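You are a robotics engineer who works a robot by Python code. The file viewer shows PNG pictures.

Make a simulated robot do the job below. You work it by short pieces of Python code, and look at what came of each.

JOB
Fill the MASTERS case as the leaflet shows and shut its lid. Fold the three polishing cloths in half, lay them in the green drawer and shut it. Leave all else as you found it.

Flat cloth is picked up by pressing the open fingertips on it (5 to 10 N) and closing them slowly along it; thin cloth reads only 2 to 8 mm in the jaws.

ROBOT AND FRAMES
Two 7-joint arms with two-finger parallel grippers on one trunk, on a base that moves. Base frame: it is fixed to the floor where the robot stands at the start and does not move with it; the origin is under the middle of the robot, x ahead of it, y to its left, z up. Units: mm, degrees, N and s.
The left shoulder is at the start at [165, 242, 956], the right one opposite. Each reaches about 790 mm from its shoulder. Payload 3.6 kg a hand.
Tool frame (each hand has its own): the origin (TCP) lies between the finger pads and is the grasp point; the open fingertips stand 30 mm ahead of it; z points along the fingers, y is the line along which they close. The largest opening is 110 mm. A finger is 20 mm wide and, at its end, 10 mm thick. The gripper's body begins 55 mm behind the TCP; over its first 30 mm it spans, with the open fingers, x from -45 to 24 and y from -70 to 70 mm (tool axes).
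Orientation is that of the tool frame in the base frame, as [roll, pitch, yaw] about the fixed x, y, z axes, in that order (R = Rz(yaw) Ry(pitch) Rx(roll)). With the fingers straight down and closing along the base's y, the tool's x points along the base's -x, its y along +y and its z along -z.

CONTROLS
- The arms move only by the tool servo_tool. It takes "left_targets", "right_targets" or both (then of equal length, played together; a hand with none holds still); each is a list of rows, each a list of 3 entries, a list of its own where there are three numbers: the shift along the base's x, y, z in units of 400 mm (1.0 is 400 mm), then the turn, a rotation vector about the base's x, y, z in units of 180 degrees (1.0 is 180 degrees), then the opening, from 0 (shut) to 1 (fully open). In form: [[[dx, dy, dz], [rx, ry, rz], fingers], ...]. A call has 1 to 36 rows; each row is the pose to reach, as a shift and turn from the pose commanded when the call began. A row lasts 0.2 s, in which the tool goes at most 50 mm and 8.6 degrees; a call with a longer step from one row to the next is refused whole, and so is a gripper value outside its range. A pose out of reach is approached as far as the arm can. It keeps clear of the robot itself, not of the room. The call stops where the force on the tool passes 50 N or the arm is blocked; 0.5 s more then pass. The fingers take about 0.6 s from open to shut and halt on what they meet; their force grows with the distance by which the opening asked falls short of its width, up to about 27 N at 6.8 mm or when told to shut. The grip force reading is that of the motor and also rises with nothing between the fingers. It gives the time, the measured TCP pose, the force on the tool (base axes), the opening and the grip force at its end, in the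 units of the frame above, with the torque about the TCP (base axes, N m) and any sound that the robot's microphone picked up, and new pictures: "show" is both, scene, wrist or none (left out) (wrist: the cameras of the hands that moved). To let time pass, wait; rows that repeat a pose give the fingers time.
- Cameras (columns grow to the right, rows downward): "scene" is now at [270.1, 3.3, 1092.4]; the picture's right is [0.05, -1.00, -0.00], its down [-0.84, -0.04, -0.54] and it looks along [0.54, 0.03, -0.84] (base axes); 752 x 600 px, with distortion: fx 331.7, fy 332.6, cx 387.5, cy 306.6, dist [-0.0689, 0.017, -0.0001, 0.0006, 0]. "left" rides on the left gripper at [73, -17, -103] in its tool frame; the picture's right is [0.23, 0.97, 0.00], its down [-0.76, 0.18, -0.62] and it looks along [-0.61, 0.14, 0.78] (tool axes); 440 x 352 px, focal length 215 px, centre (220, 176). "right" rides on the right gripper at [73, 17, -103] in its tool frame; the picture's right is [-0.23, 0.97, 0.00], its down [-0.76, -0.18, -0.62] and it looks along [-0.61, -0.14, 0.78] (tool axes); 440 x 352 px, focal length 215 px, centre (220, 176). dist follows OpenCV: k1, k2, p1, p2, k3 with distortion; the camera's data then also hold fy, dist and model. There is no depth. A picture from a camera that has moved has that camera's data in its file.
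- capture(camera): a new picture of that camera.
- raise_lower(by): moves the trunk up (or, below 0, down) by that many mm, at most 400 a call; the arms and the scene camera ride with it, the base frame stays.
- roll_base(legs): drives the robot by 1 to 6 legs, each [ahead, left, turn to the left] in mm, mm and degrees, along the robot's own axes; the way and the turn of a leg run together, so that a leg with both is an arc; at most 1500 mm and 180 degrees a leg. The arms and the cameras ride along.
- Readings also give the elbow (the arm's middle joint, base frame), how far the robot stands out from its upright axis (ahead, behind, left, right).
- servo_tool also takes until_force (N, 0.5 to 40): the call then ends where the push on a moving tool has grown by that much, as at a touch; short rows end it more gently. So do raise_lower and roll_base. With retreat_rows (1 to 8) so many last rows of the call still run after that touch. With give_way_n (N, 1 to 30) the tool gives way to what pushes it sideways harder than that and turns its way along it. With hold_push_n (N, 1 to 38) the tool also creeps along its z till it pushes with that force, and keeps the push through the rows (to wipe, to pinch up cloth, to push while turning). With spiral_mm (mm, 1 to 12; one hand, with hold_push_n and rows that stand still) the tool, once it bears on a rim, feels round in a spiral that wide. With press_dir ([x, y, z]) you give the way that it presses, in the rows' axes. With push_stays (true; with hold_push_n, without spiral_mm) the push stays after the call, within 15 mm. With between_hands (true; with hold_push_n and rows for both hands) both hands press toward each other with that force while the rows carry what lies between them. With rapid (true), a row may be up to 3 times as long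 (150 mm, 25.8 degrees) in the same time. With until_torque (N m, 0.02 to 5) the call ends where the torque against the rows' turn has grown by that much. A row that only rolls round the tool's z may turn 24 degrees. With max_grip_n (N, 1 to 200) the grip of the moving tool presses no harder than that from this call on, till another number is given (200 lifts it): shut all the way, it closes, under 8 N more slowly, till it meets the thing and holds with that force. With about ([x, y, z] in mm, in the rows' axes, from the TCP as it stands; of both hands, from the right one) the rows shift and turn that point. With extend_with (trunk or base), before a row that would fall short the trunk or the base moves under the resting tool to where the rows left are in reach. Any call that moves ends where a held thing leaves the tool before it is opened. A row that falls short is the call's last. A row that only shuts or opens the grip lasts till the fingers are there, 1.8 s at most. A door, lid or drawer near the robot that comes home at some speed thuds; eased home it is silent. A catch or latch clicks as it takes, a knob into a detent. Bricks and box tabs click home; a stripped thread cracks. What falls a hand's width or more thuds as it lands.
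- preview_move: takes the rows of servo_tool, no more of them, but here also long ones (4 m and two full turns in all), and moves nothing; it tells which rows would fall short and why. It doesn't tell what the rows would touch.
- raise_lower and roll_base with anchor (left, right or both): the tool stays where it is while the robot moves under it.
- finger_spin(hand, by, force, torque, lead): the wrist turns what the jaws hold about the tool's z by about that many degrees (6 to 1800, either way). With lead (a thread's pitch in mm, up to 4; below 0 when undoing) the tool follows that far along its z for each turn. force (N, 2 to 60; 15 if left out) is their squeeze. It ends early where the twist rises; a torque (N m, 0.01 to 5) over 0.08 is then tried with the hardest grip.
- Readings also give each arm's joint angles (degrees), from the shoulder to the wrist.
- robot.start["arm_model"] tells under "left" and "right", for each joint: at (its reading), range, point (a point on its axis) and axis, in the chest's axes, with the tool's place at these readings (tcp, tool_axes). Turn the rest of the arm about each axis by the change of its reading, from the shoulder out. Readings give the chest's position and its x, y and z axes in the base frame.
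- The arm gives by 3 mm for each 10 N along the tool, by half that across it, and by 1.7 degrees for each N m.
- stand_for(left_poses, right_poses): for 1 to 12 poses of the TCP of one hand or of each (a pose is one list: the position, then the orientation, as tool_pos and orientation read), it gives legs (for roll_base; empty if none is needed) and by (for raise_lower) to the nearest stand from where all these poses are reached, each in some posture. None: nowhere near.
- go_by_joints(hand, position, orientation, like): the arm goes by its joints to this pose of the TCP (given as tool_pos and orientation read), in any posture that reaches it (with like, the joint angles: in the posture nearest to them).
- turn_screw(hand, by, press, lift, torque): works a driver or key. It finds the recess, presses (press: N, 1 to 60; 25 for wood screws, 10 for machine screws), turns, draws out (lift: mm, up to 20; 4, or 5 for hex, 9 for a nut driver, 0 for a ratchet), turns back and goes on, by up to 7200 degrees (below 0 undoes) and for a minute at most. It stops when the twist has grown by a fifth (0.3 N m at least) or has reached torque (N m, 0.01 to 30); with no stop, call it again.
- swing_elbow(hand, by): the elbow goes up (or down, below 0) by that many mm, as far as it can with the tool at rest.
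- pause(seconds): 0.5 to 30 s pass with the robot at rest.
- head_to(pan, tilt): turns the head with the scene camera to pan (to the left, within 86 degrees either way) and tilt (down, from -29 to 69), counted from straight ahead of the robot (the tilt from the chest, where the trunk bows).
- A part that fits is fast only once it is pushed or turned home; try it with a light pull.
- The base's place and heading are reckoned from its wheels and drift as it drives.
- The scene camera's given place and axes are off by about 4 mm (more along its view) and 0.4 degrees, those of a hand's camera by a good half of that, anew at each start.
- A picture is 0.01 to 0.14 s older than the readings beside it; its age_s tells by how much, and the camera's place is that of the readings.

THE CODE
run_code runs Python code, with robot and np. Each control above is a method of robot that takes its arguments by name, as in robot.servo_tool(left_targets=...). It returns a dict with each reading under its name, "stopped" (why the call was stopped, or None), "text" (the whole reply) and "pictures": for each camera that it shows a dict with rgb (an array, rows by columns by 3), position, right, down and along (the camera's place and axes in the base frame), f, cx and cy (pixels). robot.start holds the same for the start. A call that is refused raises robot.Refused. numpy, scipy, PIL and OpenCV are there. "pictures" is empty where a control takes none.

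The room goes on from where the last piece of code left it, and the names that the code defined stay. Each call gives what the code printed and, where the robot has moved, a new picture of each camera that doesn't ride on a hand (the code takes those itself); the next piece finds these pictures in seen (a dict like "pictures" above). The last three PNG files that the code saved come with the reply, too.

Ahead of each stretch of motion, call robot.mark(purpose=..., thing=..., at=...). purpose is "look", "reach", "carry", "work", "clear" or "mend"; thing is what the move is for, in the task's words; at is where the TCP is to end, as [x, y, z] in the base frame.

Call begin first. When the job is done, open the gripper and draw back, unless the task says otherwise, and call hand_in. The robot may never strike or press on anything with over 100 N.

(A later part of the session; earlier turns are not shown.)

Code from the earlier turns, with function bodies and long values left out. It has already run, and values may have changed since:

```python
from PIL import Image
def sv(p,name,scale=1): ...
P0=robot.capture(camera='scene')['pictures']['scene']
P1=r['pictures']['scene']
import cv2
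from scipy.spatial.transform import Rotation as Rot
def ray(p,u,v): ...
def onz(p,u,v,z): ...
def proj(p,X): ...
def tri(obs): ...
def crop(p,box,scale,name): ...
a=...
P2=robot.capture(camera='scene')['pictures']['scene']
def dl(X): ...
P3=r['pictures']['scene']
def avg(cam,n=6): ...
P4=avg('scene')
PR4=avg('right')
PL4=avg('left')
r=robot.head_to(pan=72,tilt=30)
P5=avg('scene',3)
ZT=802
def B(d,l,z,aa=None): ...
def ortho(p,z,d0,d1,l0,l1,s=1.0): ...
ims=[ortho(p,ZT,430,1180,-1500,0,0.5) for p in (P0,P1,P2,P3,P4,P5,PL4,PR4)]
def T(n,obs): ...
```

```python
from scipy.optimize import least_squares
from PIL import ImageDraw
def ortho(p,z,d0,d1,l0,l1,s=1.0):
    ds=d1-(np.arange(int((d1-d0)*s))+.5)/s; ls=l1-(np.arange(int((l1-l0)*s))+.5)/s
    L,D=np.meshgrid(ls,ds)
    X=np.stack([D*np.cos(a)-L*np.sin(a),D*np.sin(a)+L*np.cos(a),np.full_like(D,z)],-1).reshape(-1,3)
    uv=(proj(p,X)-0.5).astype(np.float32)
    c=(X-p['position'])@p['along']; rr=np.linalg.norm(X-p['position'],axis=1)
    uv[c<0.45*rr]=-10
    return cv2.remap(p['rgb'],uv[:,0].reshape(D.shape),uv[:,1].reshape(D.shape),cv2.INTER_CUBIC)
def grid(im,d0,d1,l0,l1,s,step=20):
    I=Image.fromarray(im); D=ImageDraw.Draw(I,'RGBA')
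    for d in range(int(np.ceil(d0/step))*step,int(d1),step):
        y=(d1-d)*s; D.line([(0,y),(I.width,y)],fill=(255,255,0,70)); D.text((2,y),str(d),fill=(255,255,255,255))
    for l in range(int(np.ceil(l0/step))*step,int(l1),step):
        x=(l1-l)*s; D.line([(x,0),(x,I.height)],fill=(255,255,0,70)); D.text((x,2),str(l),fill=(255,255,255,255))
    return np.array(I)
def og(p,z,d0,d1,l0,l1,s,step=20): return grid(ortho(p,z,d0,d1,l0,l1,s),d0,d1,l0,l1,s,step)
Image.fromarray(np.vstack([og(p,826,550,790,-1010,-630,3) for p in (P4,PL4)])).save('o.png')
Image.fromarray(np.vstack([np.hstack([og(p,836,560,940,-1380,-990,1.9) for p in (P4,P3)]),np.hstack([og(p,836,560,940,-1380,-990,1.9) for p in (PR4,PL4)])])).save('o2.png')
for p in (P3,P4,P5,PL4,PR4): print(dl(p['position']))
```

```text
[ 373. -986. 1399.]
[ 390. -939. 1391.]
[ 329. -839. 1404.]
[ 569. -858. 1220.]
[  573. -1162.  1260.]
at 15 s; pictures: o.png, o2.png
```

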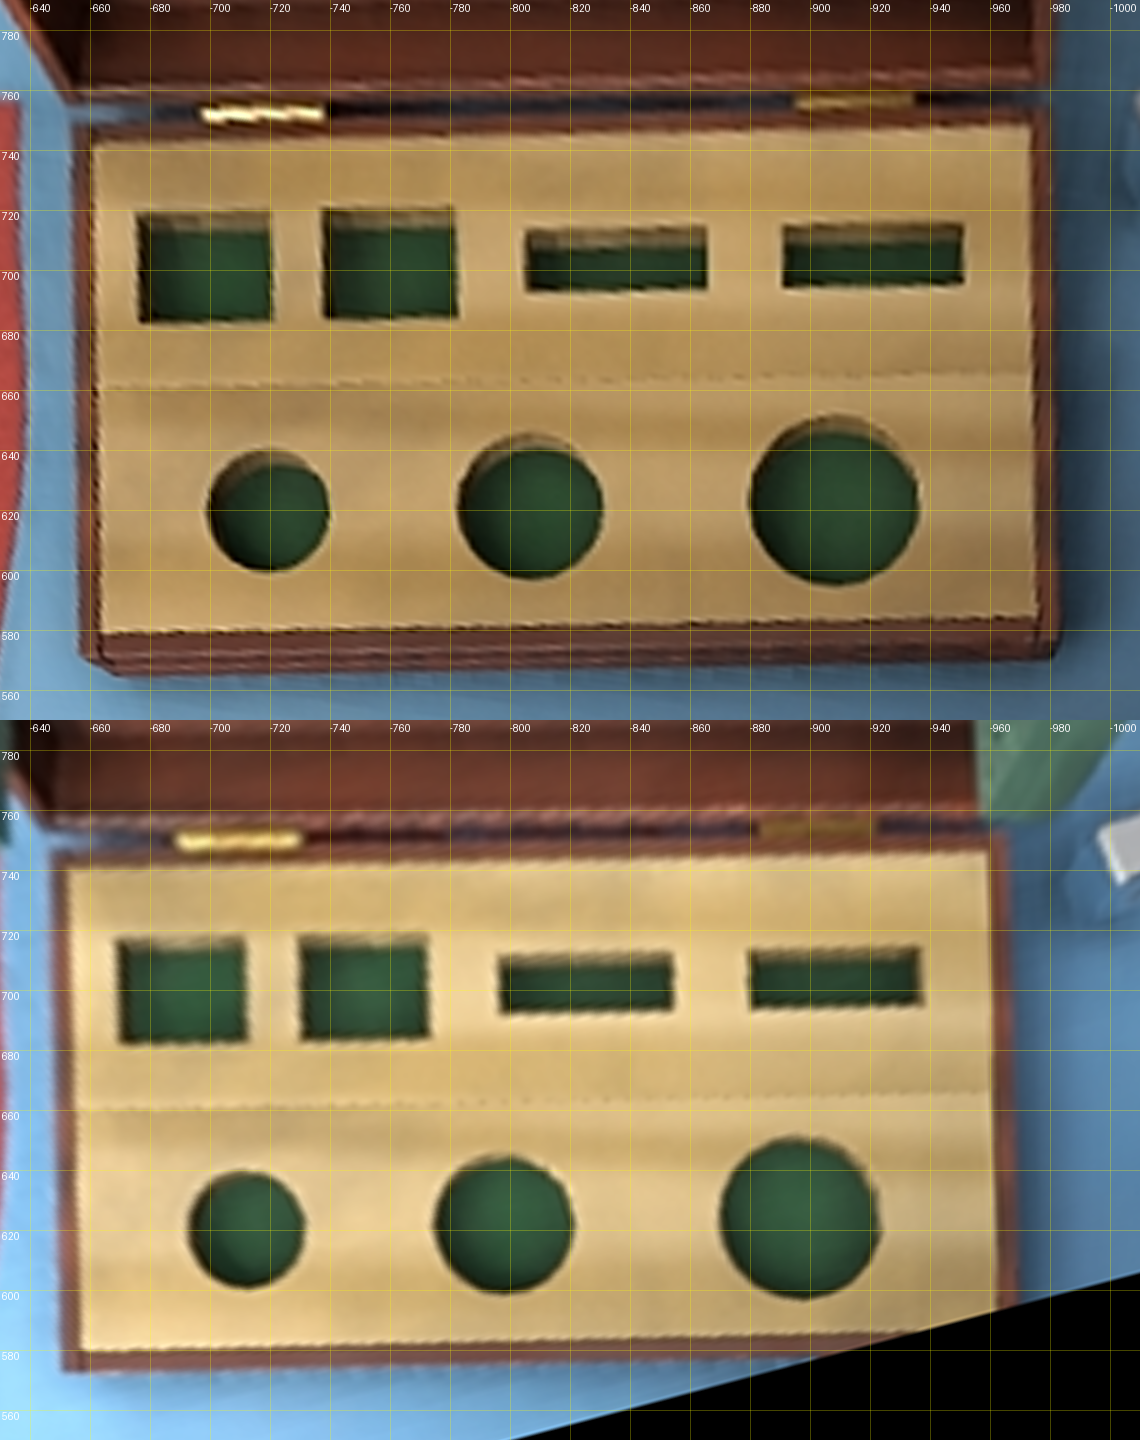

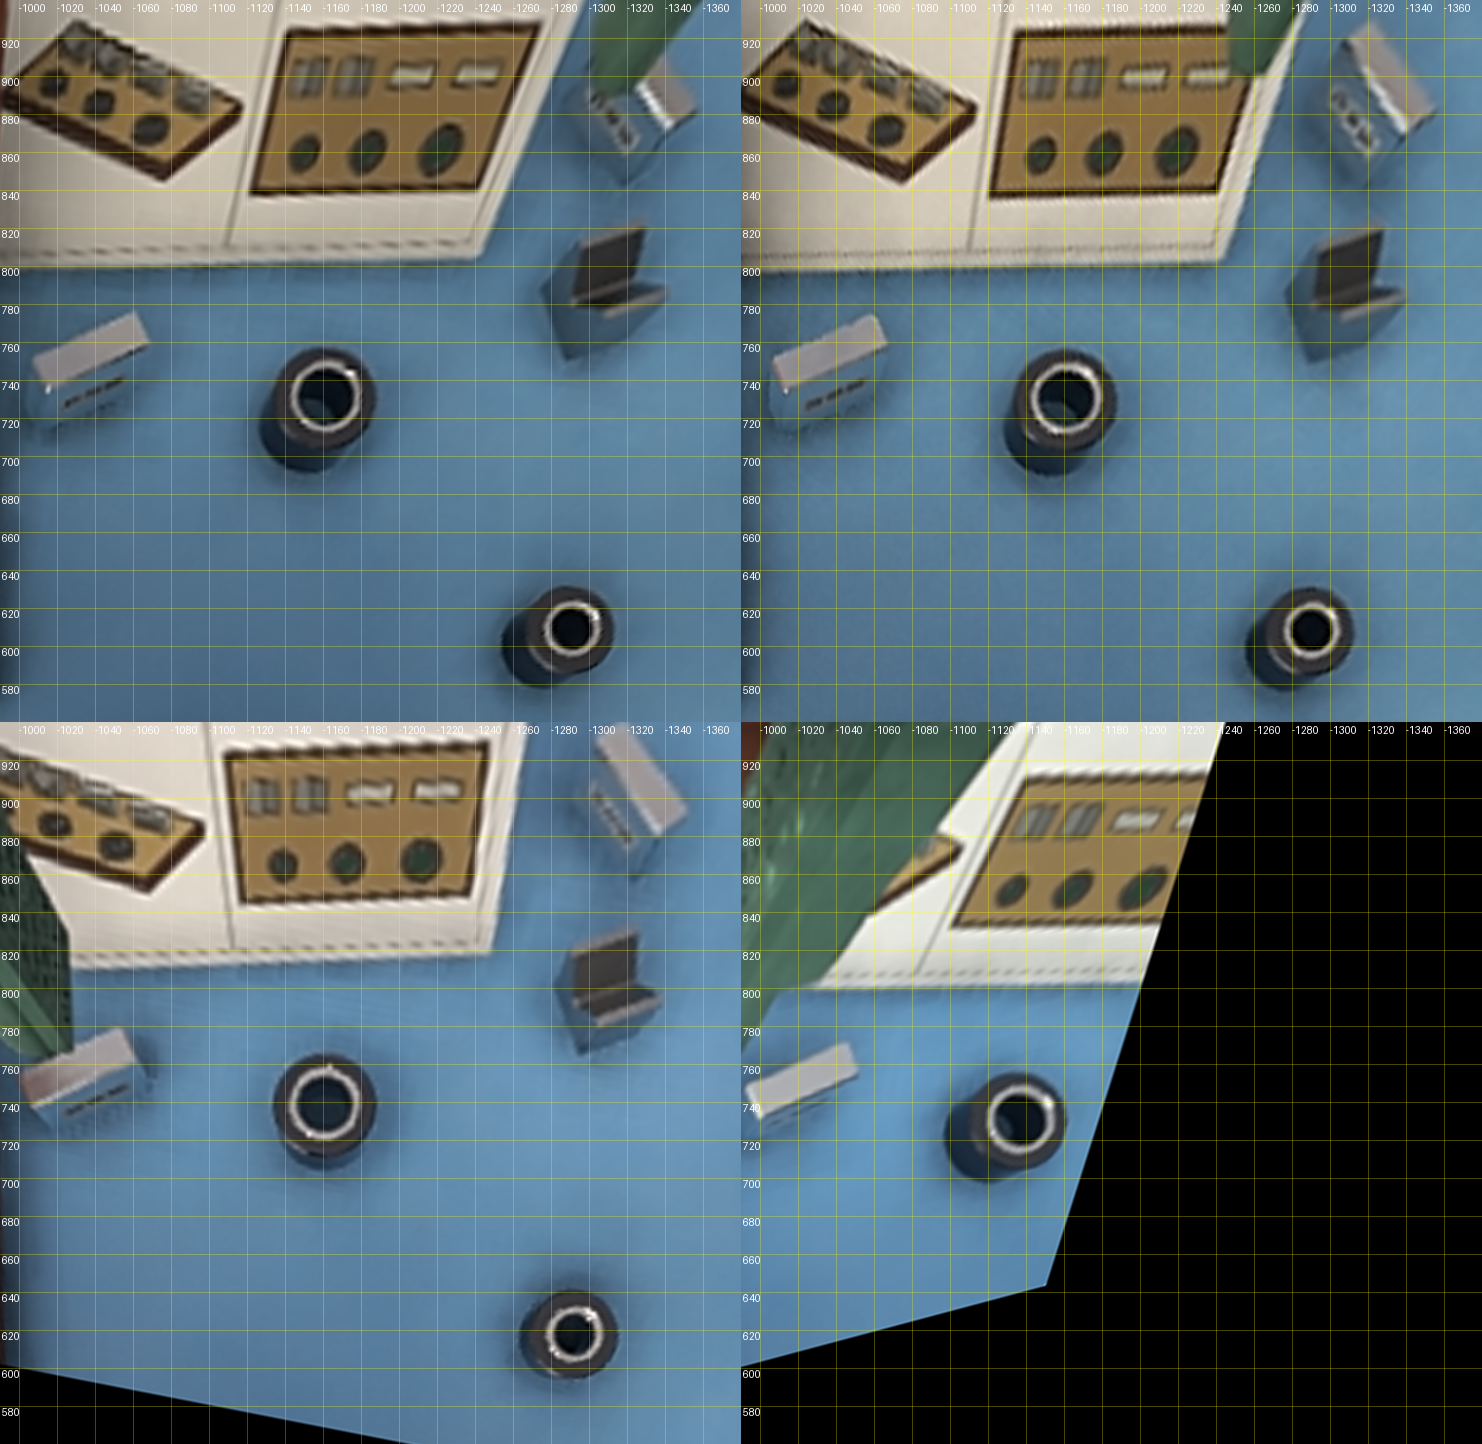

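```python
AM=robot.start['arm_model']
S={}
def upd(r):
    for k,v in r.items():
        if k not in('pictures',): S[k]=v
    return r
upd(r)
def fk(h,q):
    m=AM[h]; p=np.array(m['tcp'],float); R=np.array(m['tool_axes'],float).T
    pts=[np.array(x,float) for x in m['point']]
    for i in range(6,-1,-1):
        ax=np.array(m['axis'][i]);ax=ax/np.linalg.norm(ax)
        Q=Rot.from_rotvec(ax*np.radians(q[i]-m['at'][i])).as_matrix(); c=np.array(m['point'][i])
        p=c+Q@(p-c); R=Q@R
        for j in range(i+1,7): pts[j]=c+Q@(pts[j]-c)
    C=np.array(S['chest axes']).T; c0=np.array(S['chest position'])
    return c0+C@p, C@R, [c0+C@x for x in pts]
def pose(h): return np.array(S[h+'_tool_pos'],float), Rot.from_euler('xyz',S[h+'_orientation'],degrees=True)
for h in('left','right'):
    p,R,pts=fk(h,S[h+'_joint angles']); print(h,p.round(1),pose(h)[0],np.degrees((Rot.from_matrix(R)*pose(h)[1].inv()).magnitude()).round(2),[dl(x) for x in (pts[1],pts[3],pts[5])])
def Rz(d): return Rot.from_euler('z',d,degrees=True)
RDOWN=Rot.from_matrix(np.array([[-1,0,0],[0,1,0],[0,0,-1.]]))
def ori(psi,tilt=0,fwd=0,side=0):
    # psi: yaw from bench neutral; tilt: about the closing axis, hand leans to camera side; fwd: fingers point more into the bench; side: fingers point more to the left
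    return Rz(np.degrees(a))*Rot.from_euler('x',side,degrees=True)*Rot.from_euler('y',-fwd,degrees=True)*Rz(psi)*Rot.from_euler('y',-tilt,degrees=True)*RDOWN
def path(h,wps,v=42,w=7.5,start=None,ease=True,n=None):
    # wps: list of (pos,Rot,opening mm); smooth path through them
    from scipy.interpolate import PchipInterpolator
    p0,R0=pose(h) if start is None else start[:2]
    g0=GO[h] if start is None else start[2]
    Ps=[p0]+[np.array(x[0],float) for x in wps]; Rs=[R0]+[x[1] for x in wps]; Gs=[g0]+[x[2] for x in wps]
    t=[0]
    for i in range(1,len(Ps)):
        t.append(t[-1]+max(np.linalg.norm(Ps[i]-Ps[i-1])/v,np.degrees((Rs[i]*Rs[i-1].inv()).magnitude())/w,abs(Gs[i]-Gs[i-1])/40,0.3))
    t=np.array(t)
    from scipy.spatial.transform import Slerp
    fp=PchipInterpolator(t,np.array(Ps)) if len(Ps)>2 else (lambda x:np.array([np.interp(x,t,np.array(Ps)[:,k]) for k in range(3)]).T)
    sl=Slerp(t,Rot.concatenate(Rs))
    N=n or max(1,int(np.ceil(t[-1]))+(1 if ease and t[-1]>1.5 else 0))
    while True:
        u=np.arange(1,N+1)/N
        if ease and N>2:
            sp=np.ones(N); sp[0]=.55; sp[-1]=.45; u=np.cumsum(sp)/sp.sum()
        tt=np.clip(u*t[-1],0,t[-1]); PP=fp(tt); RR=sl(tt); GG=np.interp(tt,t,Gs)
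        dp=np.linalg.norm(np.diff(np.vstack([p0,PP]),axis=0),axis=1).max()
        RA=Rot.concatenate([R0,RR]); dr=np.degrees((RA[1:]*RA[:-1].inv()).magnitude()).max()
        if (dp<=49 and dr<=8.4) or n: break
        N+=1
    rows=[];prev=np.zeros(3)
    for k in range(N):
        rv=(RR[k]*R0.inv()).as_rotvec()
        rows.append([((PP[k]-p0)/400).tolist(),(rv/np.pi).tolist(),float(np.clip(GG[k]/110,0,1))])
    return rows
GO={'left':110,'right':110}
def brief(r,hs=('left','right')):
    print('t',r['time'],'stopped:',r['stopped'])
    for h in hs:
        p,R=pose(h)
        print(h,'dl',np.round([p[0]*np.cos(a)+p[1]*np.sin(a),-p[0]*np.sin(a)+p[1]*np.cos(a),p[2]],1),'ori',S[h+'_orientation'],'F',S[h+'_wrist_force'],'Tq',S[h+'_wrist_torque'],'open',S[h+'_opening'],'gf',S[h+'_gripper_force'],'q',S[h+'_joint angles'],'elb',dl(S[h+'_elbow']))
    known=('time','left_','right_','trunk travel','robot x','stands out','chest','head pan')
    for l in r['text'].split('\n'):
        if not l.startswith(known): print('  |',l)
def go(h,wps,v=42,w=7.5,hold=0,ease=True,**kw):
    rows=path(h,wps,v,w,ease=ease); rows+= [rows[-1]]*hold
    r=upd(robot.servo_tool(**{h+'_targets':rows},**kw)); GO[h]=wps[-1][2]; brief(r,(h,)); return r
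def pv(h,wps,v=42,w=7.5):
    rows=path(h,wps,v,w); r=robot.preview_move(**{h+'_targets':rows}); print(len(rows),'rows:',r['text']); return r
def ik(h,p,R,q0):
    rg=np.array(AM[h]['range']); q0=np.clip(np.array(q0,float),rg[:,0]+1,rg[:,1]-1)
    def f(q):
        pp,RR,_=fk(h,q); return np.r_[pp-p,np.degrees((Rot.from_matrix(RR)*R.inv()).as_rotvec())*5,(q-q0)*0.02]
    s=least_squares(f,q0,bounds=(rg[:,0],rg[:,1])); return s.x.round(0),np.linalg.norm(s.fun[:6]).round(1)
for psi in(90,-90):
    R=ori(psi,fwd=45)
    print(psi,ik('left',B(440,-370,683),R,S['left_joint angles']),ik('left',B(200,-370,683),R,S['left_joint angles']))
    pv('left',[(B(480,-550,1000),ori(psi/2,fwd=20),80),(B(400,-370,725),R,50),(B(440,-370,683),R,50)])
crop(P5,(340,400,480,580),6,'c.png')
```

```text
left [ 894.4 -560.3 1118.3] [ 895.4 -559.7 1118.1] 0.08 [array([ 292., -686., 1222.]), array([ 560., -563., 1330.]), array([ 641., -840., 1308.])]
right [1016.6 -876.6 1158.6] [1017.4 -875.9 1157.9] 0.09 [array([  309., -1169.,  1222.]), array([  493., -1415.,  1282.]), array([  644., -1178.,  1349.])]
90 (array([  24.,   73., -109.,   74.,  -71.,  -54.,  -77.]), np.float64(0.0)) (array([-25.,  61., -83.,  54., -73., -85., -59.]), np.float64(0.0))
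19 rows: left hand would fall short: row 5, 6, 7, 8, 9, 10, 11, 12, 13, 14, 15, 16, 17, 18, 19 (row 5: joint 4 at its end (1 is at the shoulder); short by 33.0 mm and 4.0 degrees; another posture of the arm reaches the last pose; with extend_with the robot looks for a place from which the rows are in reach)
-90 (array([  14.,   46.,  -48.,    2., -164.,  -80., -172.]), np.float64(118.0)) (array([ -24.,   43.,    3.,    2., -164., -112., -172.]), np.float64(127.9))
19 rows: left hand would fall short: row 5, 6, 7, 8, 9, 10, 11, 12, 13, 14, 15, 16, 17, 18, 19 (row 5: joint 4 at its end (1 is at the shoulder); short by 33.0 mm and 5.0 degrees; another posture of the arm reaches the last pose; with extend_with the robot looks for a place from which the rows are in reach)
at 15 s; pictures: scene, c.png
```

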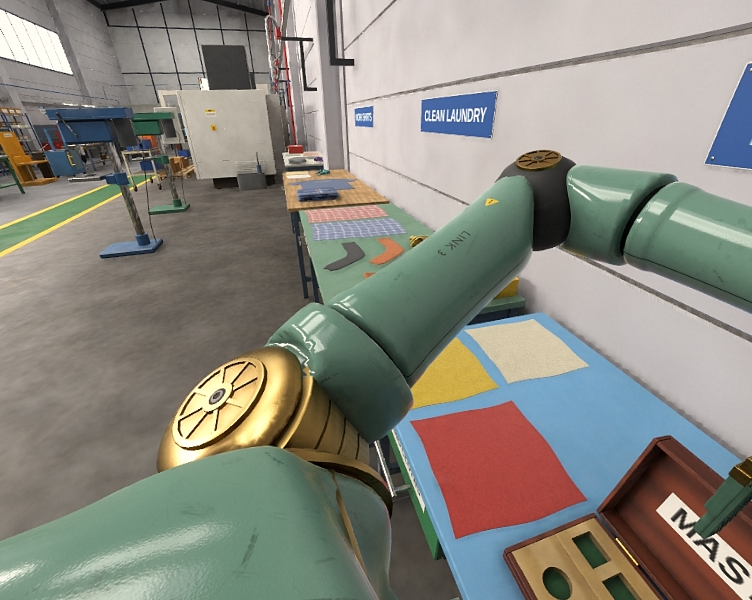

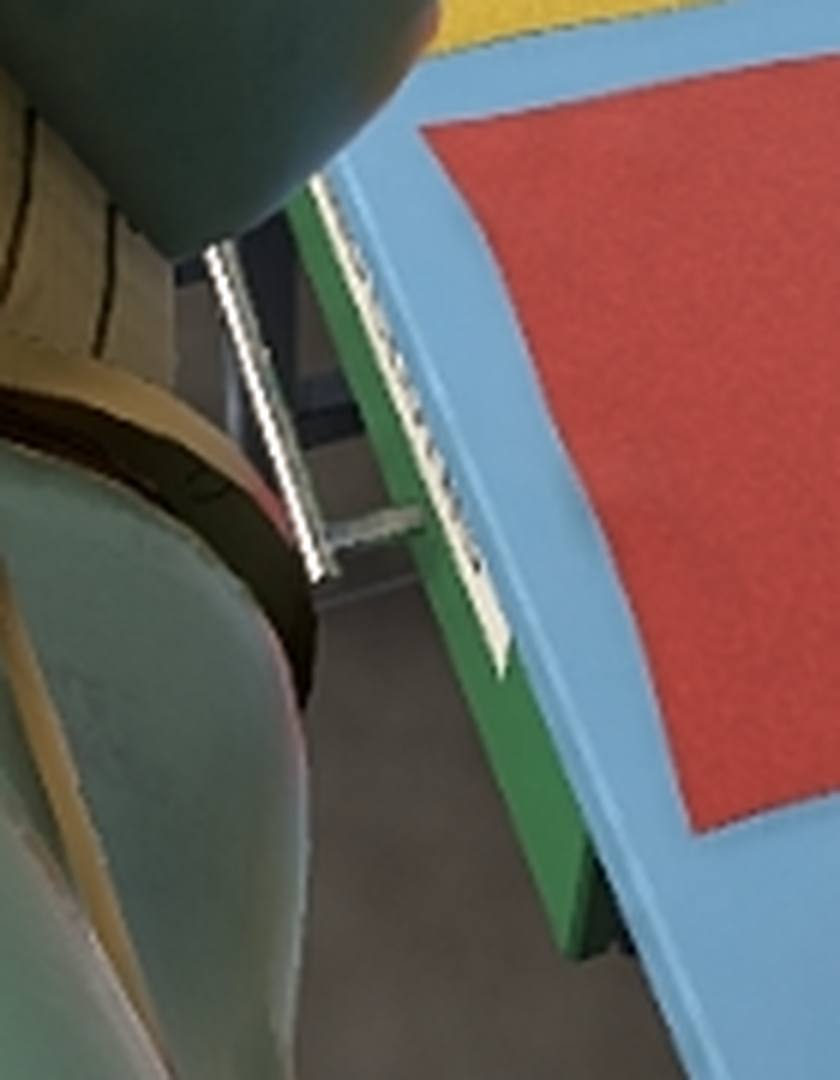

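```python
for n,uv in [('bar R end',(340+325/6,400+578/6)),('bar far',(340+222/6,400+245/6)),('post foot',(340+420/6,400+517/6))]:
    print(n,dl(onz(P5,*uv,672)))
print('front bottom R',dl(onz(P5,340+563/6,400+958/6,636)))
print('bench edge',dl(onz(P5,340+700/6,400+1030/6,800)),dl(onz(P5,340+345/6,400+160/6,800)))
for n,uv in [('barL',(440,335)),('barR',(560.5,298)),('postL foot',(436,309)),('postR foot',(538,280)),('bot L',(346,346)),('bot R',(596,273))]:
    print('P0',n,dl(onz(P0,*uv,672 if 'bot' not in n else 636)))
R=ori(90,fwd=45)
wp=[(B(640,-560,1050),ori(25,fwd=8),95),(B(520,-380,910),ori(62,fwd=30),75),(B(395,-350,740),R,55)]
pv('left',wp+[(B(445,-350,683),R,55),(B(200,-350,683),R,0)])
```

```text
bar R end [ 459. -440.  672.]
bar far [ 459. -284.  672.]
post foot [ 501. -427.  672.]
front bottom R [ 503. -570.  636.]
bench edge [ 494. -654.  800.] [ 490. -357.  800.]
P0 barL [ 441. -230.  672.]
P0 barR [ 443. -434.  672.]
P0 postL foot [ 484. -241.  672.]
P0 postR foot [ 485. -419.  672.]
P0 bot L [483. -98. 636.]
P0 bot R [ 486. -558.  636.]
Traceback (most recent call last):
  File "code14", line 10, in <module>
    pv('left',wp+[(B(445,-350,683),R,55),(B(200,-350,683),R,0)])
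    ~~^^^^^^^^^^^^^^^^^^^^^^^^^^^^^^^^^^^^^^^^^^^^^^^^^^^^^^^^^^
  File "code13", line 68, in pv
    rows=path(h,wps,v,w); r=robot.preview_move(**{h+'_targets':rows}); print(len(rows),'rows:',r['text']); return r
                            ~~~~~~~~~~~~~~~~~~^^^^^^^^^^^^^^^^^^^^^^^
Refused: the rows must be a list of 1 to 36 entries
at 15 s; pictures: none, as the robot has not moved
```

```python
def pv(h,wps,v=42,w=7.5):
    rows=path(h,wps,v,w)
    k=int(np.ceil(len(rows)/36)); rr=rows[::-1][::k][::-1]
    r=robot.preview_move(**{h+'_targets':rr}); print(len(rows),'rows (every %d):'%k,r['text']); return r
r_=pv('left',wp+[(B(448,-350,683),R,55),(B(200,-350,683),R,0)])
print(len(path('left',wp)))
```

```text
46 rows (every 2): left hand would fall short: row 16, 17, 18, 19, 20, 21, 22, 23 (row 16: joint 2, 3, 7 at its end (1 is at the shoulder); short by 29.0 mm and 5.0 degrees; another posture of the arm reaches the last pose; with extend_with the robot looks for a place from which the rows are in reach)
20
at 15 s; pictures: scene
```

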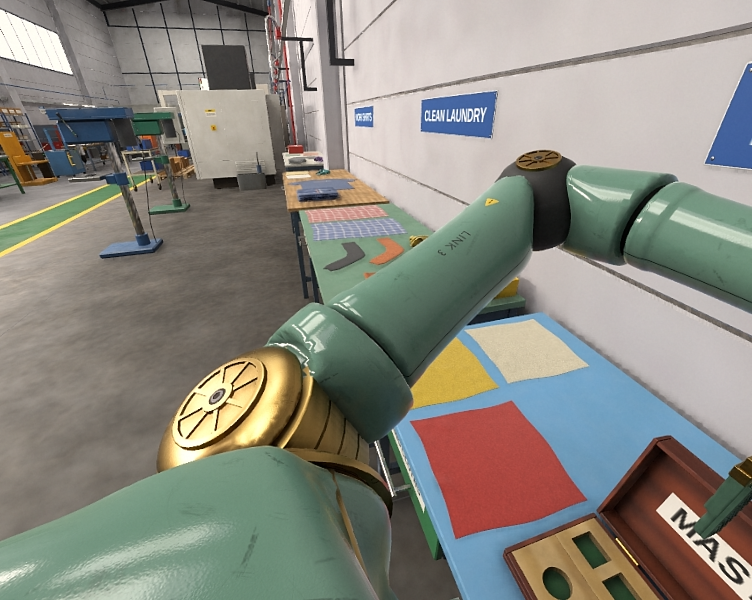

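```python
from scipy.spatial.transform import Slerp
from scipy.interpolate import PchipInterpolator, CubicSpline
def path(h,wps,v=44,w=7.8,start=None,ease=True):
    p0,R0=pose(h) if start is None else start[:2]
    g0=GO[h] if start is None else start[2]
    Ps=np.array([p0]+[np.array(x[0],float) for x in wps]); Rs=[R0]+[x[1] for x in wps]; Gs=[g0]+[x[2] for x in wps]
    t=[0]
    for i in range(1,len(Ps)):
        t.append(t[-1]+max(np.linalg.norm(Ps[i]-Ps[i-1])/v,np.degrees((Rs[i]*Rs[i-1].inv()).magnitude())/w,abs(Gs[i]-Gs[i-1])/40,0.05))
    t=np.array(t); fp=PchipInterpolator(t,Ps); sl=Slerp(t,Rot.concatenate(Rs))
    td=np.linspace(0,t[-1],600); PD=fp(td); RD=sl(np.clip(td,0,t[-1])); GD=np.interp(td,t,Gs)
    c=np.maximum.reduce([np.linalg.norm(np.diff(PD,axis=0),axis=1)/v,np.degrees((RD[1:]*RD[:-1].inv()).magnitude())/w,np.abs(np.diff(GD))/40])+1e-9
    c=np.r_[0,np.cumsum(c)]
    N=max(1,int(np.ceil(c[-1]-1e-3+(1 if ease and c[-1]>1.5 else 0))))
    sp=np.ones(N)
    if ease and c[-1]>1.5: sp[0]=.55; sp[-1]=.45
    tt=np.clip(np.interp(np.cumsum(sp)/sp.sum()*c[-1],c,td),0,t[-1]); tt[-1]=t[-1]
    PP=fp(tt); RR=sl(tt); GG=np.interp(tt,t,Gs)
    return [[((PP[k]-p0)/400).tolist(),((RR[k]*R0.inv()).as_rotvec()/np.pi).tolist(),float(np.clip(GG[k]/110,0,1))] for k in range(N)]
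def pv(h,wps,v=44,w=7.8,tag=''):
    rows=path(h,wps,v,w)
    k=int(np.ceil(len(rows)/36)); rr=rows[::-1][::k][::-1]
    r=robot.preview_move(**{h+'_targets':rr}); print(tag,len(rows),'rows (every %d):'%k,r['text'][:260]); return r
for fwd in(30,45,60):
  for tilt in(0,20,35):
    R=ori(90,tilt,fwd)
    wp=[(B(640,-560,1050),ori(25,tilt*.2,fwd*.2),95),(B(520,-380,910),ori(62,tilt*.6,fwd*.6),75),(B(400,-350,735),R,55)]
    pv('left',wp+[(B(448,-350,683),R,55),(B(200,-350,683),R,0)],tag=(fwd,tilt))
```

```text
(30, 0) 26 rows (every 1): left hand would fall short: row 19, 20, 21, 22, 23, 24, 25, 26 (row 19: joint 2, 3 at its end (1 is at the shoulder); short by 33.0 mm and 0.0 degrees; another posture of the arm reaches the last pose; with extend_with the robot looks for a place from which th
(30, 20) 26 rows (every 1): left hand would fall short: row 17, 18, 19, 20, 21, 22, 23, 24, 25, 26 (row 17: joint 2, 3 at its end (1 is at the shoulder); short by 8.0 mm and 1.0 degrees; another posture of the arm reaches the last pose; with extend_with the robot looks for a place from w
(30, 35) 27 rows (every 1): left hand would fall short: row 14, 15, 16, 17, 18, 19, 20, 21, 22, 23, 24, 25, 26, 27 (row 14: joint 5 at its end (1 is at the shoulder); short by 8.0 mm and 1.0 degrees; another posture of the arm reaches the last pose; with extend_with the robot looks for a
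(45, 0) 26 rows (every 1): left hand would fall short: row 18, 19, 20, 21, 22, 23, 24, 25, 26 (row 18: joint 2, 3, 7 at its end (1 is at the shoulder); short by 22.0 mm and 4.0 degrees; another posture of the arm reaches the last pose; with extend_with the robot looks for a place from w
(45, 20) 27 rows (every 1): left hand would fall short: row 18, 19, 20, 21, 22, 23, 24, 25, 26, 27 (row 18: joint 2, 3 at its end (1 is at the shoulder); short by 42.0 mm and 7.0 degrees; another posture of the arm reaches the last pose; with extend_with the robot looks for a place from 
(45, 35) 27 rows (every 1): left hand would fall short: row 14, 15, 16, 17, 18, 19, 20, 21, 22, 23, 24, 25, 26, 27 (row 14: joint 5 at its end (1 is at the shoulder); short by 13.0 mm and 3.0 degrees; another posture of the arm reaches the last pose; with extend_with the robot looks for 
(60, 0) 27 rows (every 1): left hand would fall short: row 17, 18, 19, 20, 21, 22, 23, 24, 25, 26, 27 (row 17: joint 2, 7 at its end (1 is at the shoulder); short by 33.0 mm and 5.0 degrees; the last pose is in reach with the trunk moved by -100.0 mm; with extend_with the robot looks fo
(60, 20) 27 rows (every 1): left hand would fall short: row 17, 18, 19, 20, 21, 22, 23, 24, 25, 26, 27 (row 17: joint 2, 3 at its end (1 is at the shoulder); short by 28.0 mm and 4.0 degrees; another posture of the arm reaches the last pose; with extend_with the robot looks for a place f
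(60, 35) 27 rows (every 1): left hand would fall short: row 15, 16, 17, 18, 19, 20, 21, 22, 23, 24, 25, 26, 27 (row 15: joint 2, 5 at its end (1 is at the shoulder); short by 21.0 mm and 4.0 degrees; another posture of the arm reaches the last pose; with extend_with the robot looks for a
at 15 s; pictures: scene
```

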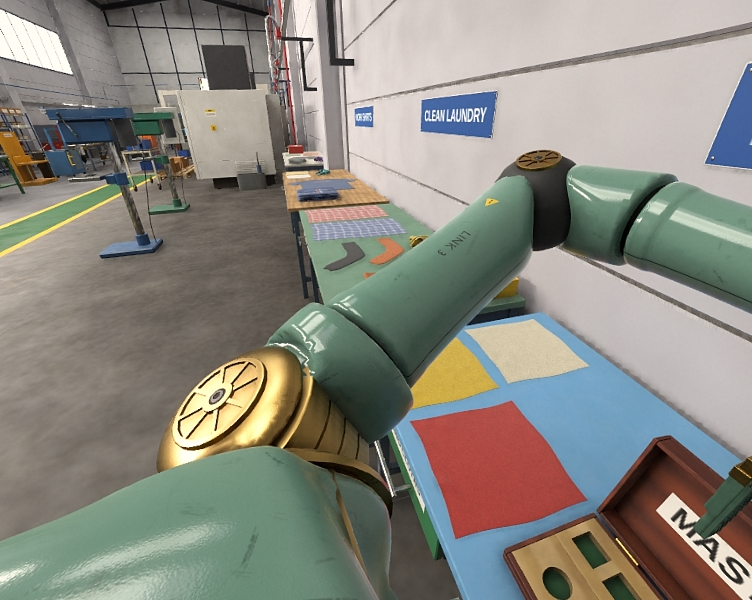

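```python
def family(h,p,R,n=60,seed=0):
    rng=np.random.default_rng(seed); rg=np.array(AM[h]['range']); out=[]
    for i in range(n):
        q0=rng.uniform(rg[:,0]+5,rg[:,1]-5)
        q,e=ik(h,p,R,q0)
        if e<1.5: out.append((q,dl(fk(h,q)[2][3]),np.minimum(q-rg[:,0],rg[:,1]-q).min()))
    out.sort(key=lambda x:(x[0][5]>0,x[0][1]))
    return out
for d in (448,220):
    print('d',d)
    for q,e,m in family('left',B(d,-350,683),ori(90,0,45),40): print(q,e,m)
```

```text
d 448
[ 12.   6.  91.  69.  70. -97.  18.] [ 318. -623.  916.] 29.0
[  17.    7.   98.   69.   65. -102.   16.] [ 341. -617.  920.] 30.0
[  28.   10.  114.   69.   52. -109.    8.] [ 389. -602.  936.] 33.0
[  42.   19.  135.   69.   29. -111.   -8.] [ 438. -560.  975.] 12.0
[  47.   25.  146.   69.   15. -108.  -18.] [ 448. -534.  997.] 1.0
[  48.   26.  147.   69.   14. -108.  -19.] [ 449. -529. 1001.] 0.0
[  48.   26.  147.   69.   14. -108.  -19.] [ 449. -529. 1001.] 0.0
[  48.   26.  147.   69.   14. -108.  -19.] [ 449. -529. 1001.] 0.0
[-34.  47.   3.  70. 164. -23. -18.] [ 169. -460. 1043.] 0.0
[-34.  47.   3.  70. 164. -23. -18.] [ 169. -460. 1043.] 0.0
[ -33.   55.   -8.   70. -164.  -22.  -41.] [ 190. -436. 1063.] 0.0
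[ -7.  71. -63.  70. -96. -40. -73.] [ 266. -400. 1097.] 59.0
[ -6.  72. -65.  69. -95. -40. -73.] [ 268. -398. 1101.] 60.0
[  25.   72. -110.   69.  -75.  -53.  -71.] [ 312. -397. 1103.] 37.0
[  25.   72. -110.   69.  -75.  -53.  -71.] [ 312. -397. 1103.] 37.0
[  24.   72. -109.   69.  -76.  -52.  -71.] [ 310. -397. 1102.] 38.0
[ 15.  73. -95.  69. -81. -49. -72.] [ 297. -395. 1104.] 52.0
[ -10.   12.   59.   69. -130.   72.  164.] [ 218. -599.  931.] 8.0
[ 48.  26. 147.  70. 125. 108.  92.] [ 449. -529. 1001.] 0.0
[-31.  35.  20.  69. -71.  34. 172.] [ 155. -503. 1008.] 0.0
[-31.  36.  20.  69. -70.  33. 172.] [ 157. -499. 1010.] 0.0
[-33.  42.  10.  69. -48.  26. 163.] [ 162. -477. 1028.] 9.0
[-32.  59. -16.  69.  22.  24. 115.] [ 201. -425. 1074.] 34.0
[  48.   65. -147.   69.   87.   66.   79.] [ 361. -407. 1096.] 0.0
[  43.   68. -137.   70.   84.   62.   79.] [ 346. -402. 1101.] 10.0
[ 14.  73. -93.  70.  73.  48.  82.] [ 296. -395. 1104.] 54.0
[ 17.  73. -99.  70.  74.  50.  82.] [ 299. -395. 1105.] 48.0
[170. 109. 121.  69.  62.  39.  88.] [ 261. -400. 1098.] 0.0
[170. 109. 121.  70.  62.  39.  88.] [ 261. -400. 1098.] 0.0
[170. 109. 121.  70.  62.  39.  88.] [ 261. -400. 1098.] 0.0
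[155. 115. 147.  69.  46.  30.  98.] [ 227. -412. 1085.] 0.0
d 220
[ -10.   14.  107.   52.   90. -111.    6.] [ 196. -586.  941.] 37.0
[  -7.   15.  113.   52.   85. -115.    6.] [ 208. -582.  939.] 34.0
[  -1.   18.  126.   52.   73. -123.    4.] [ 233. -569.  938.] 21.0
[  -0.   19.  128.   52.   72. -123.    4.] [ 237. -564.  939.] 19.0
[   7.   26.  147.   52.   52. -128.   -3.] [ 265. -535.  949.] 0.0
[   7.   26.  147.   52.   52. -129.   -3.] [ 265. -535.  949.] 0.0
[   7.   26.  147.   52.   52. -128.   -3.] [ 265. -535.  949.] 0.0
[-47.  28.  28.  52. 164. -61. -21.] [  86. -534. 1042.] 0.0
[-47.  28.  28.  52. 164. -61. -21.] [  86. -534. 1042.] 0.0
[ -51.   39.    6.   52. -164.  -57.  -37.] [  98. -493. 1069.] 0.0
[-38.  59. -51.  52. -98. -72. -57.] [ 170. -434. 1081.] 28.0
[-20.  62. -89.  52. -71. -84. -56.] [ 207. -427. 1068.] 46.0
[ -10.   62. -107.   52.  -59.  -90.  -53.] [ 226. -425. 1061.] 40.0
[-27.  62. -75.  52. -81. -79. -57.] [ 195. -426. 1075.] 39.0
[-16.  62. -95.  52. -67. -86. -55.] [ 215. -426. 1064.] 50.0
[170. 119.  73.  52. -59. -91. -53.] [ 225. -428. 1057.] 0.0
[170. 119.  73.  52. -59. -91. -53.] [ 225. -428. 1057.] 0.0
[145. 120. 121.  52. -92. -74. -57.] [ 177. -432. 1080.] 25.0
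[ -13.   13.  102.   52. -156.  108.  117.] [ 183. -591.  944.] 8.0
[ -28.   14.   73.   52. -116.   88.  130.] [ 128. -589.  974.] 37.0
[-44.  25.  36.  52. -61.  64. 129.] [  89. -545. 1029.] 22.0
[  7.  26. 147.  52. 140. 129.  84.] [ 265. -535.  949.] 0.0
[-49.  33.  18.  52. -33.  58. 120.] [  90. -515. 1054.] 17.0
[-51.  40.   4.  52. -11.  57. 111.] [ 100. -490. 1070.] 15.0
[   7.   55. -147.   52.   84.  106.   70.] [ 261. -440. 1030.] 0.0
[-16.  62. -96.  52.  63.  87.  75.] [ 214. -426. 1065.] 50.0
[-15.  62. -98.  52.  64.  87.  74.] [ 216. -426. 1064.] 49.0
[170. 118.  73.  52.  67.  91.  73.] [ 226. -425. 1061.] 0.0
[170. 118.  73.  52.  67.  91.  73.] [ 226. -425. 1061.] 0.0
[162. 118.  88.  52.  62.  85.  75.] [ 211. -426. 1066.] 8.0
[156. 118.  99.  52.  57.  82.  77.] [ 200. -427. 1072.] 14.0
[148. 119. 116.  52.  49.  76.  80.] [ 185. -429. 1078.] 22.0
[138. 123. 138.  52.  37.  69.  86.] [ 158. -439. 1083.] 9.0
[135. 125. 147.  52.  30.  65.  90.] [ 149. -444. 1084.] 0.0
at 15 s; pictures: none, as the robot has not moved
```

```python
robot.mark(purpose='reach',thing='green drawer handle',at=B(643,-838,988).round().tolist())
r=upd(robot.raise_lower(by=-130)); brief(r); print(S['chest position'],S['chest axes'],S['stands out'])
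for psi in (90,-90):
 for fwd in(35,50):
  for tilt in(0,20):
    R=ori(psi,tilt*np.sign(psi),fwd)
    wp=[(B(640,-560,970),ori(psi*.3,tilt*.2*np.sign(psi),fwd*.2),95),(B(520,-380,900),ori(psi*.7,tilt*.6*np.sign(psi),fwd*.6),75),(B(400,-350,735),R,55)]
    pv('left',wp+[(B(448,-350,683),R,55),(B(200,-350,683),R,0)],tag=(psi,fwd,tilt))
```

```text
t 17.3 stopped: None
left dl [ 641.7 -837.5  989.5] ori [179.6, 0.2, -157.6] F [-0.2, -0.2, 0.0] Tq [0.02, -0.02, -0.01] open 110.0 gf 0.0 q [127.4, 28.2, -96.8, 119.7, -101.7, 101.5, -122.3] elb [ 600. -553. 1200.]
right dl [  645.2 -1176.4  1029.2] ori [179.9, 0.4, -157.4] F [0.3, 0.1, 0.5] Tq [0.0, 0.03, -0.01] open 110.0 gf 0.1 q [123.2, 63.4, -84.1, 127.6, -115.0, 128.2, -159.0] elb [  519. -1427.  1146.]
[630.1, -753.1, 1094.0] [[0.8966, 0.3703, -0.2428], [-0.3817, 0.9243, 0.0], [0.2244, 0.0926, 0.9701]] [460.0, 300.0, 430.0, 570.0]
(90, 35, 0) 26 rows (every 1): left hand would fall short: row 23, 24, 25, 26 (row 23: joint 2, 7 at its end (1 is at the shoulder); short by 44.0 mm and 0.0 degrees; another posture of the arm reaches the last pose; with extend_with the robot looks for a place from which the rows are in re
(90, 35, 20) 26 rows (every 1): left hand would fall short: row 22, 23, 24, 25, 26 (row 22: joint 2, 5 at its end (1 is at the shoulder); short by 22.0 mm and 0.0 degrees; another posture of the arm reaches the last pose; with extend_with the robot looks for a place from which the rows are i
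(90, 50, 0) 26 rows (every 1): left hand would fall short: row 17, 18, 19, 20, 21, 22, 23, 24, 25, 26 (row 17: joint 2, 7 at its end (1 is at the shoulder); short by 18.0 mm and 3.0 degrees; another posture of the arm reaches the last pose; with extend_with the robot looks for a place from 
(90, 50, 20) 26 rows (every 1): left hand would fall short: row 17, 18, 19, 20, 21, 22, 23, 24, 25, 26 (row 17: joint 2, 5 at its end (1 is at the shoulder); short by 7.0 mm and 1.0 degrees; another posture of the arm reaches the last pose; with extend_with the robot looks for a place from w
(-90, 35, 0) 26 rows (every 1): left hand would fall short: row 6, 7, 8, 9, 10, 11, 12, 13, 14, 15, 16, 17, 18, 19, 20, 21, 22, 23, 24, 25, 26 (row 6: joint 3, 7 at its end (1 is at the shoulder); short by 12.0 mm and 1.0 degrees; another posture of the arm reaches the last pose; with extend
(-90, 35, 20) 25 rows (every 1): left hand would fall short: row 6, 7, 8, 9, 10, 11, 12, 13, 14, 15, 16, 17, 18, 19, 20, 21, 22, 23, 24, 25 (row 6: joint 3, 7 at its end (1 is at the shoulder); short by 28.0 mm and 3.0 degrees; another posture of the arm reaches the last pose; with extend_wit
(-90, 50, 0) 26 rows (every 1): left hand would fall short: row 6, 7, 8, 9, 10, 11, 12, 13, 14, 15, 16, 17, 18, 19, 20, 21, 22, 23, 24, 25, 26 (row 6: joint 3, 7 at its end (1 is at the shoulder); short by 9.0 mm and 1.0 degrees; another posture of the arm reaches the last pose; with extend_
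(-90, 50, 20) 26 rows (every 1): left hand would fall short: row 6, 7, 8, 9, 10, 11, 12, 13, 14, 15, 16, 17, 18, 19, 20, 21, 22, 23, 24, 25, 26 (row 6: joint 3, 7 at its end (1 is at the shoulder); short by 12.0 mm and 1.0 degrees; another posture of the arm reaches the last pose; with extend
at 17 s; pictures: scene
```

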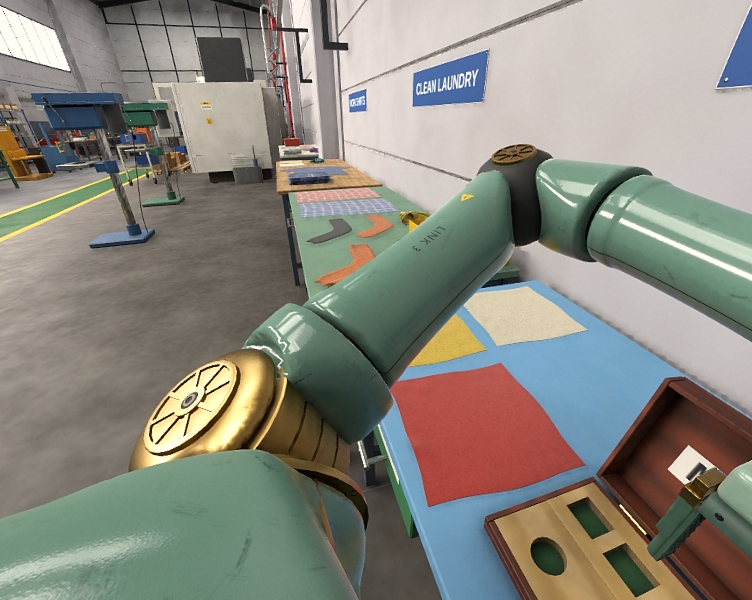

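```python
R=ori(90,10,45)
q0=np.array(S['left_joint angles'])
for ql in ([15,73,-95,69,-81,-49,-72],[-10,60,-60,90,-100,-49,-72],[40,80,-100,90,-90,-49,-72]):
    q1,e=ik('left',B(400,-350,735),R,ql); print(q1,e,dl(fk('left',q1)[2][3]))
    wp=[]
    for s in np.linspace(0,1,9)[1:]:
        p,RR,pts=fk('left',q0+(q1-q0)*s); print('  ',dl(p),dl(RR[:,2]*100),dl(pts[3])); wp.append((p,Rot.from_matrix(RR),110-55*s))
    pv('left',wp+[(B(448,-350,683),R,55),(B(200,-350,683),R,0)])
```

```text
[  16.  107. -103.  113.  -61.  -67.  -87.] 0.0 [ 318. -378. 1153.]
   [ 659. -842.  928.] [-11. -32. -94.] [ 592. -506. 1129.]
   [ 670. -830.  866.] [ -9. -59. -80.] [ 559. -464. 1067.]
   [ 672. -795.  803.] [  5. -74. -68.] [ 508. -429. 1025.]
   [ 657. -732.  739.] [ 27. -73. -62.] [ 448. -402. 1007.]
   [ 616. -644.  685.] [ 48. -59. -65.] [ 389. -384. 1016.]
   [ 548. -541.  659.] [ 62. -34. -71.] [ 343. -373. 1049.]
   [ 468. -437.  675.] [ 68.  -6. -73.] [ 317. -371. 1098.]
   [ 398. -350.  736.] [ 70.  17. -70.] [ 318. -378. 1153.]
 31 rows (every 1): left hand would fall short: row 27, 28, 29, 30, 31 (row 27: joint 7 at its end (1 is at the shoulder); short by 19.0 mm and 0.0 degrees; another posture of the arm reaches the last pose; with extend_with the robot looks for a place from which the rows are in r
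[ -8. 106. -85. 113. -54. -75. -82.] 0.0 [ 351. -375. 1142.]
   [ 652. -852.  925.] [-14. -36. -92.] [ 594. -506. 1116.]
   [ 661. -847.  864.] [-12. -66. -75.] [ 557. -465. 1045.]
   [ 663. -812.  798.] [  6. -80. -60.] [ 499. -431. 1000.]
   [ 646. -744.  729.] [ 31. -77. -56.] [ 433. -404.  985.]
   [ 599. -647.  671.] [ 52. -57. -63.] [ 375. -385. 1002.]
   [ 525. -537.  646.] [ 63. -29. -72.] [ 337. -374. 1043.]
   [ 449. -431.  669.] [ 66.  -1. -75.] [ 329. -371. 1094.]
   [ 395. -351.  732.] [ 69.  18. -71.] [ 351. -375. 1142.]
 33 rows (every 1): left hand would fall short: row 29, 30, 31, 32, 33 (row 29: joint 7 at its end (1 is at the shoulder); short by 21.0 mm and 0.0 degrees; another posture of the arm reaches the last pose; with extend_with the robot looks for a place from which the rows are in r
[  34.  109. -115.  113.  -66.  -59.  -90.] 0.0 [ 289. -382. 1157.]
   [ 664. -833.  931.] [ -8. -29. -95.] [ 589. -504. 1138.]
   [ 678. -815.  871.] [ -7. -53. -84.] [ 558. -462. 1084.]
   [ 681. -777.  810.] [  6. -68. -73.] [ 510. -427. 1045.]
   [ 668. -716.  750.] [ 26. -69. -67.] [ 453. -399. 1027.]
   [ 630. -632.  699.] [ 46. -58. -67.] [ 394. -381. 1031.]
   [ 566. -535.  672.] [ 61. -35. -71.] [ 342. -372. 1058.]
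   [ 485. -435.  682.] [ 68.  -8. -73.] [ 305. -372. 1102.]
   [ 403. -349.  737.] [ 70.  17. -69.] [ 289. -382. 1157.]
 30 rows (every 1): left hand would fall short: row 26, 27, 28, 29, 30 (row 26: joint 7 at its end (1 is at the shoulder); short by 20.0 mm and 0.0 degrees; another posture of the arm reaches the last pose; with extend_with the robot looks for a place from which the rows are in r
at 17 s; pictures: scene
```

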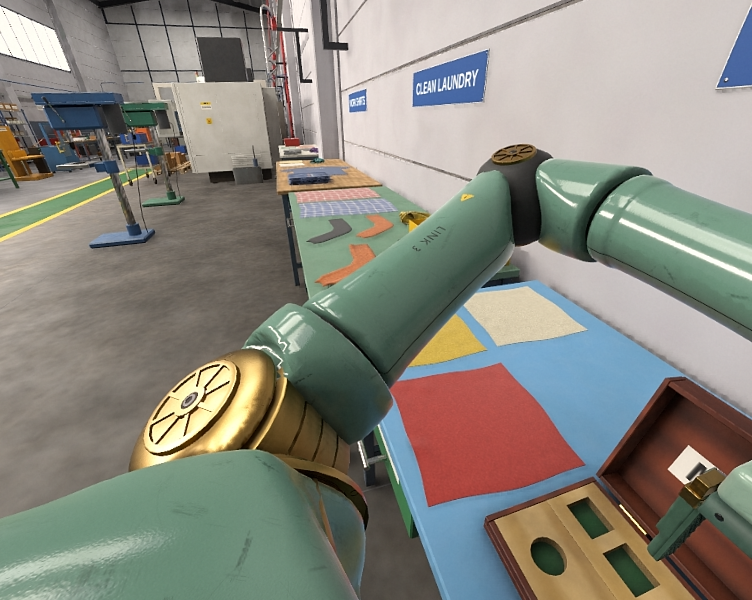

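```python
for psi,fwd,tilt,l in [(90,30,0,-395),(90,30,-15,-395),(90,30,-30,-395),(90,40,-30,-395),(90,30,15,-395),(90,30,30,-395),(90,30,45,-395),(90,30,30,-300),(90,30,45,-300)]:
    R=ori(psi,tilt,fwd)
    wp=[(B(640,-600,970),ori(psi*.4,tilt*.2,fwd*.2),95),(B(520,l-30,900),ori(psi*.8,tilt*.6,fwd*.6),75),(B(410,l,745),R,55)]
    pv('left',wp+[(B(452,l,683),R,55),(B(200,l,683),R,0)],tag=(psi,fwd,tilt,l))
```

```text
(90, 30, 0, -395) 24 rows (every 1): left hand would fall short: row 22, 23, 24 (row 22: joint 2, 7 at its end (1 is at the shoulder); short by 41.0 mm and 0.0 degrees; another posture of the arm reaches the last pose; with extend_with the robot looks for a place from which the rows are in reach)
(90, 30, -15, -395) 24 rows (every 1): left hand would fall short: row 21, 22, 23, 24 (row 21: joint 2, 7 at its end (1 is at the shoulder); short by 41.0 mm and 0.0 degrees; another posture of the arm reaches the last pose; with extend_with the robot looks for a place from which the rows are in re
(90, 30, -30, -395) 24 rows (every 1): left hand would fall short: row 19, 20, 21, 22, 23, 24 (row 19: joint 7 at its end (1 is at the shoulder); short by 43.0 mm and 1.0 degrees; another posture of the arm reaches the last pose; with extend_with the robot looks for a place from which the rows are 
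(90, 40, -30, -395) 24 rows (every 1): left hand would fall short: row 15, 16, 17, 18, 19, 20, 21, 22, 23, 24 (row 15: joint 7 at its end (1 is at the shoulder); short by 9.0 mm and 2.0 degrees; another posture of the arm reaches the last pose; with extend_with the robot looks for a place from whic
(90, 30, 15, -395) 24 rows (every 1): left hand would fall short: row 21, 22, 23, 24 (row 21: joint 2, 3, 5 at its end (1 is at the shoulder); short by 34.0 mm and 1.0 degrees; another posture of the arm reaches the last pose; with extend_with the robot looks for a place from which the rows are in
(90, 30, 30, -395) 25 rows (every 1): left hand would fall short: row 12, 13, 14, 15, 16, 17, 18, 19, 20, 21, 22, 23, 24, 25 (row 12: joint 4 at its end (1 is at the shoulder); short by 36.0 mm and 8.0 degrees; another posture of the arm reaches the last pose; with extend_with the robot looks for 
(90, 30, 45, -395) 25 rows (every 1): left hand would fall short: row 9, 10, 11, 12, 13, 14, 15, 16, 17, 18, 19, 20, 21, 22, 23, 24, 25 (row 9: joint 4 at its end (1 is at the shoulder); short by 20.0 mm and 4.0 degrees; another posture of the arm reaches the last pose; with extend_with the robot 
(90, 30, 30, -300) 26 rows (every 1): left hand would fall short: row 19, 20, 21, 22, 23, 24, 25, 26 (row 19: joint 2, 5 at its end (1 is at the shoulder); short by 44.0 mm and 1.0 degrees; another posture of the arm reaches the last pose; with extend_with the robot looks for a place from which th
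(90, 30, 45, -300) 26 rows (every 1): left hand would fall short: row 16, 17, 18, 19, 20, 21, 22, 23, 24, 25, 26 (row 16: joint 5 at its end (1 is at the shoulder); short by 43.0 mm and 6.0 degrees; another posture of the arm reaches the last pose; with extend_with the robot looks for a place from
at 17 s; pictures: scene
```

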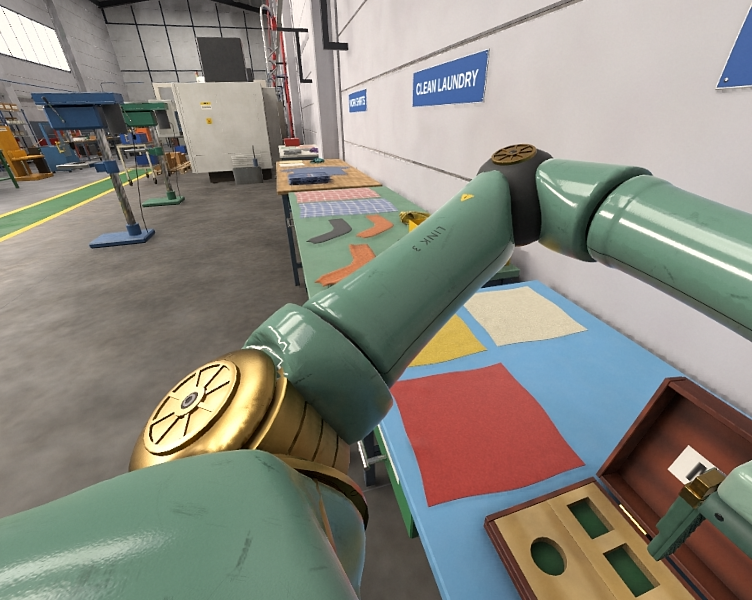

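```python
def base_now():
    x,y,hd=S['robot x, y, heading']; return np.array([x,y,0.]),hd
def virt(wps,stand):
    b,hd=base_now(); b2=B(stand[0],stand[1],0); hd2=np.degrees(a)+stand[2]
    Q=Rz(hd-hd2)
    return [(b+Q.apply(p-b2),Q*R,g) for p,R,g in wps]
def pvs(h,wps,stand,tag=''):
    rows=path(h,virt(wps,stand)); k=int(np.ceil(len(rows)/36)); rr=rows[::-1][::k][::-1]
    r=robot.preview_move(**{h+'_targets':rr}); t=r['text']
    i=t.find('(row'); print(tag,stand,len(rr),'rows:',t[i:i+95] if i>=0 else t[:120])
print(dl(base_now()[0]))
for stand in [(100,-680,1),(40,-680,1),(-20,-650,1),(100,-750,25),(150,-800,35),(200,-880,45)]:
  for fwd,tilt in [(32,0),(45,0),(32,20)]:
    R=ori(90,tilt,fwd); l=-340
    wp=[(B(440,l-100,920),ori(55,tilt*.6,fwd*.5),75),(B(405,l,745),R,55),(B(452,l,683),R,55),(B(200,l,683),R,0)]
    pvs('left',wp,stand,(fwd,tilt))
```

```text
[ 238. -931.    0.]
(32, 0) (100, -680, 1) 21 rows: (row 6: joint 4 at its end (1 is at the shoulder); short by 28.0 mm and 8.0 degrees; another po
(45, 0) (100, -680, 1) 22 rows: (row 5: joint 4 at its end (1 is at the shoulder); short by 10.0 mm and 3.0 degrees; another po
(32, 20) (100, -680, 1) 22 rows: (row 5: joint 4 at its end (1 is at the shoulder); short by 5.0 mm and 1.0 degrees; another pos
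(32, 0) (40, -680, 1) 21 rows: (row 9: joint 4 at its end (1 is at the shoulder); short by 36.0 mm and 8.0 degrees; another po
(45, 0) (40, -680, 1) 22 rows: (row 8: joint 4 at its end (1 is at the shoulder); short by 24.0 mm and 8.0 degrees; another po
(32, 20) (40, -680, 1) 22 rows: (row 8: joint 4 at its end (1 is at the shoulder); short by 18.0 mm and 6.0 degrees; another po
(32, 0) (-20, -650, 1) 21 rows: (row 12: joint 5 at its end (1 is at the shoulder); short by 20.0 mm and 3.0 degrees; another p
(45, 0) (-20, -650, 1) 22 rows: (row 11: joint 4, 5 at its end (1 is at the shoulder); short by 8.0 mm and 1.0 degrees; another
(32, 20) (-20, -650, 1) 22 rows: (row 12: joint 3, 5 at its end (1 is at the shoulder); short by 7.0 mm and 1.0 degrees; another
(32, 0) (100, -750, 25) 19 rows: (row 11: joint 5 at its end (1 is at the shoulder); short by 7.0 mm and 1.0 degrees; another po
(45, 0) (100, -750, 25) 19 rows: (row 10: joint 5 at its end (1 is at the shoulder); short by 35.0 mm and 7.0 degrees; another p
(32, 20) (100, -750, 25) 19 rows: (row 9: joint 3, 5 at its end (1 is at the shoulder); short by 12.0 mm and 2.0 degrees; another
(32, 0) (150, -800, 35) 17 rows: every row is in reach
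(45, 0) (150, -800, 35) 18 rows: every row is in reach
(32, 20) (150, -800, 35) 18 rows: (row 8: joint 5 at its end (1 is at the shoulder); short by 10.0 mm and 2.0 degrees; another po
(32, 0) (200, -880, 45) 17 rows: every row is in reach
(45, 0) (200, -880, 45) 18 rows: every row is in reach
(32, 20) (200, -880, 45) 18 rows: (row 9: joint 5 at its end (1 is at the shoulder); short by 14.0 mm and 3.0 degrees; another po
at 17 s; pictures: scene
```

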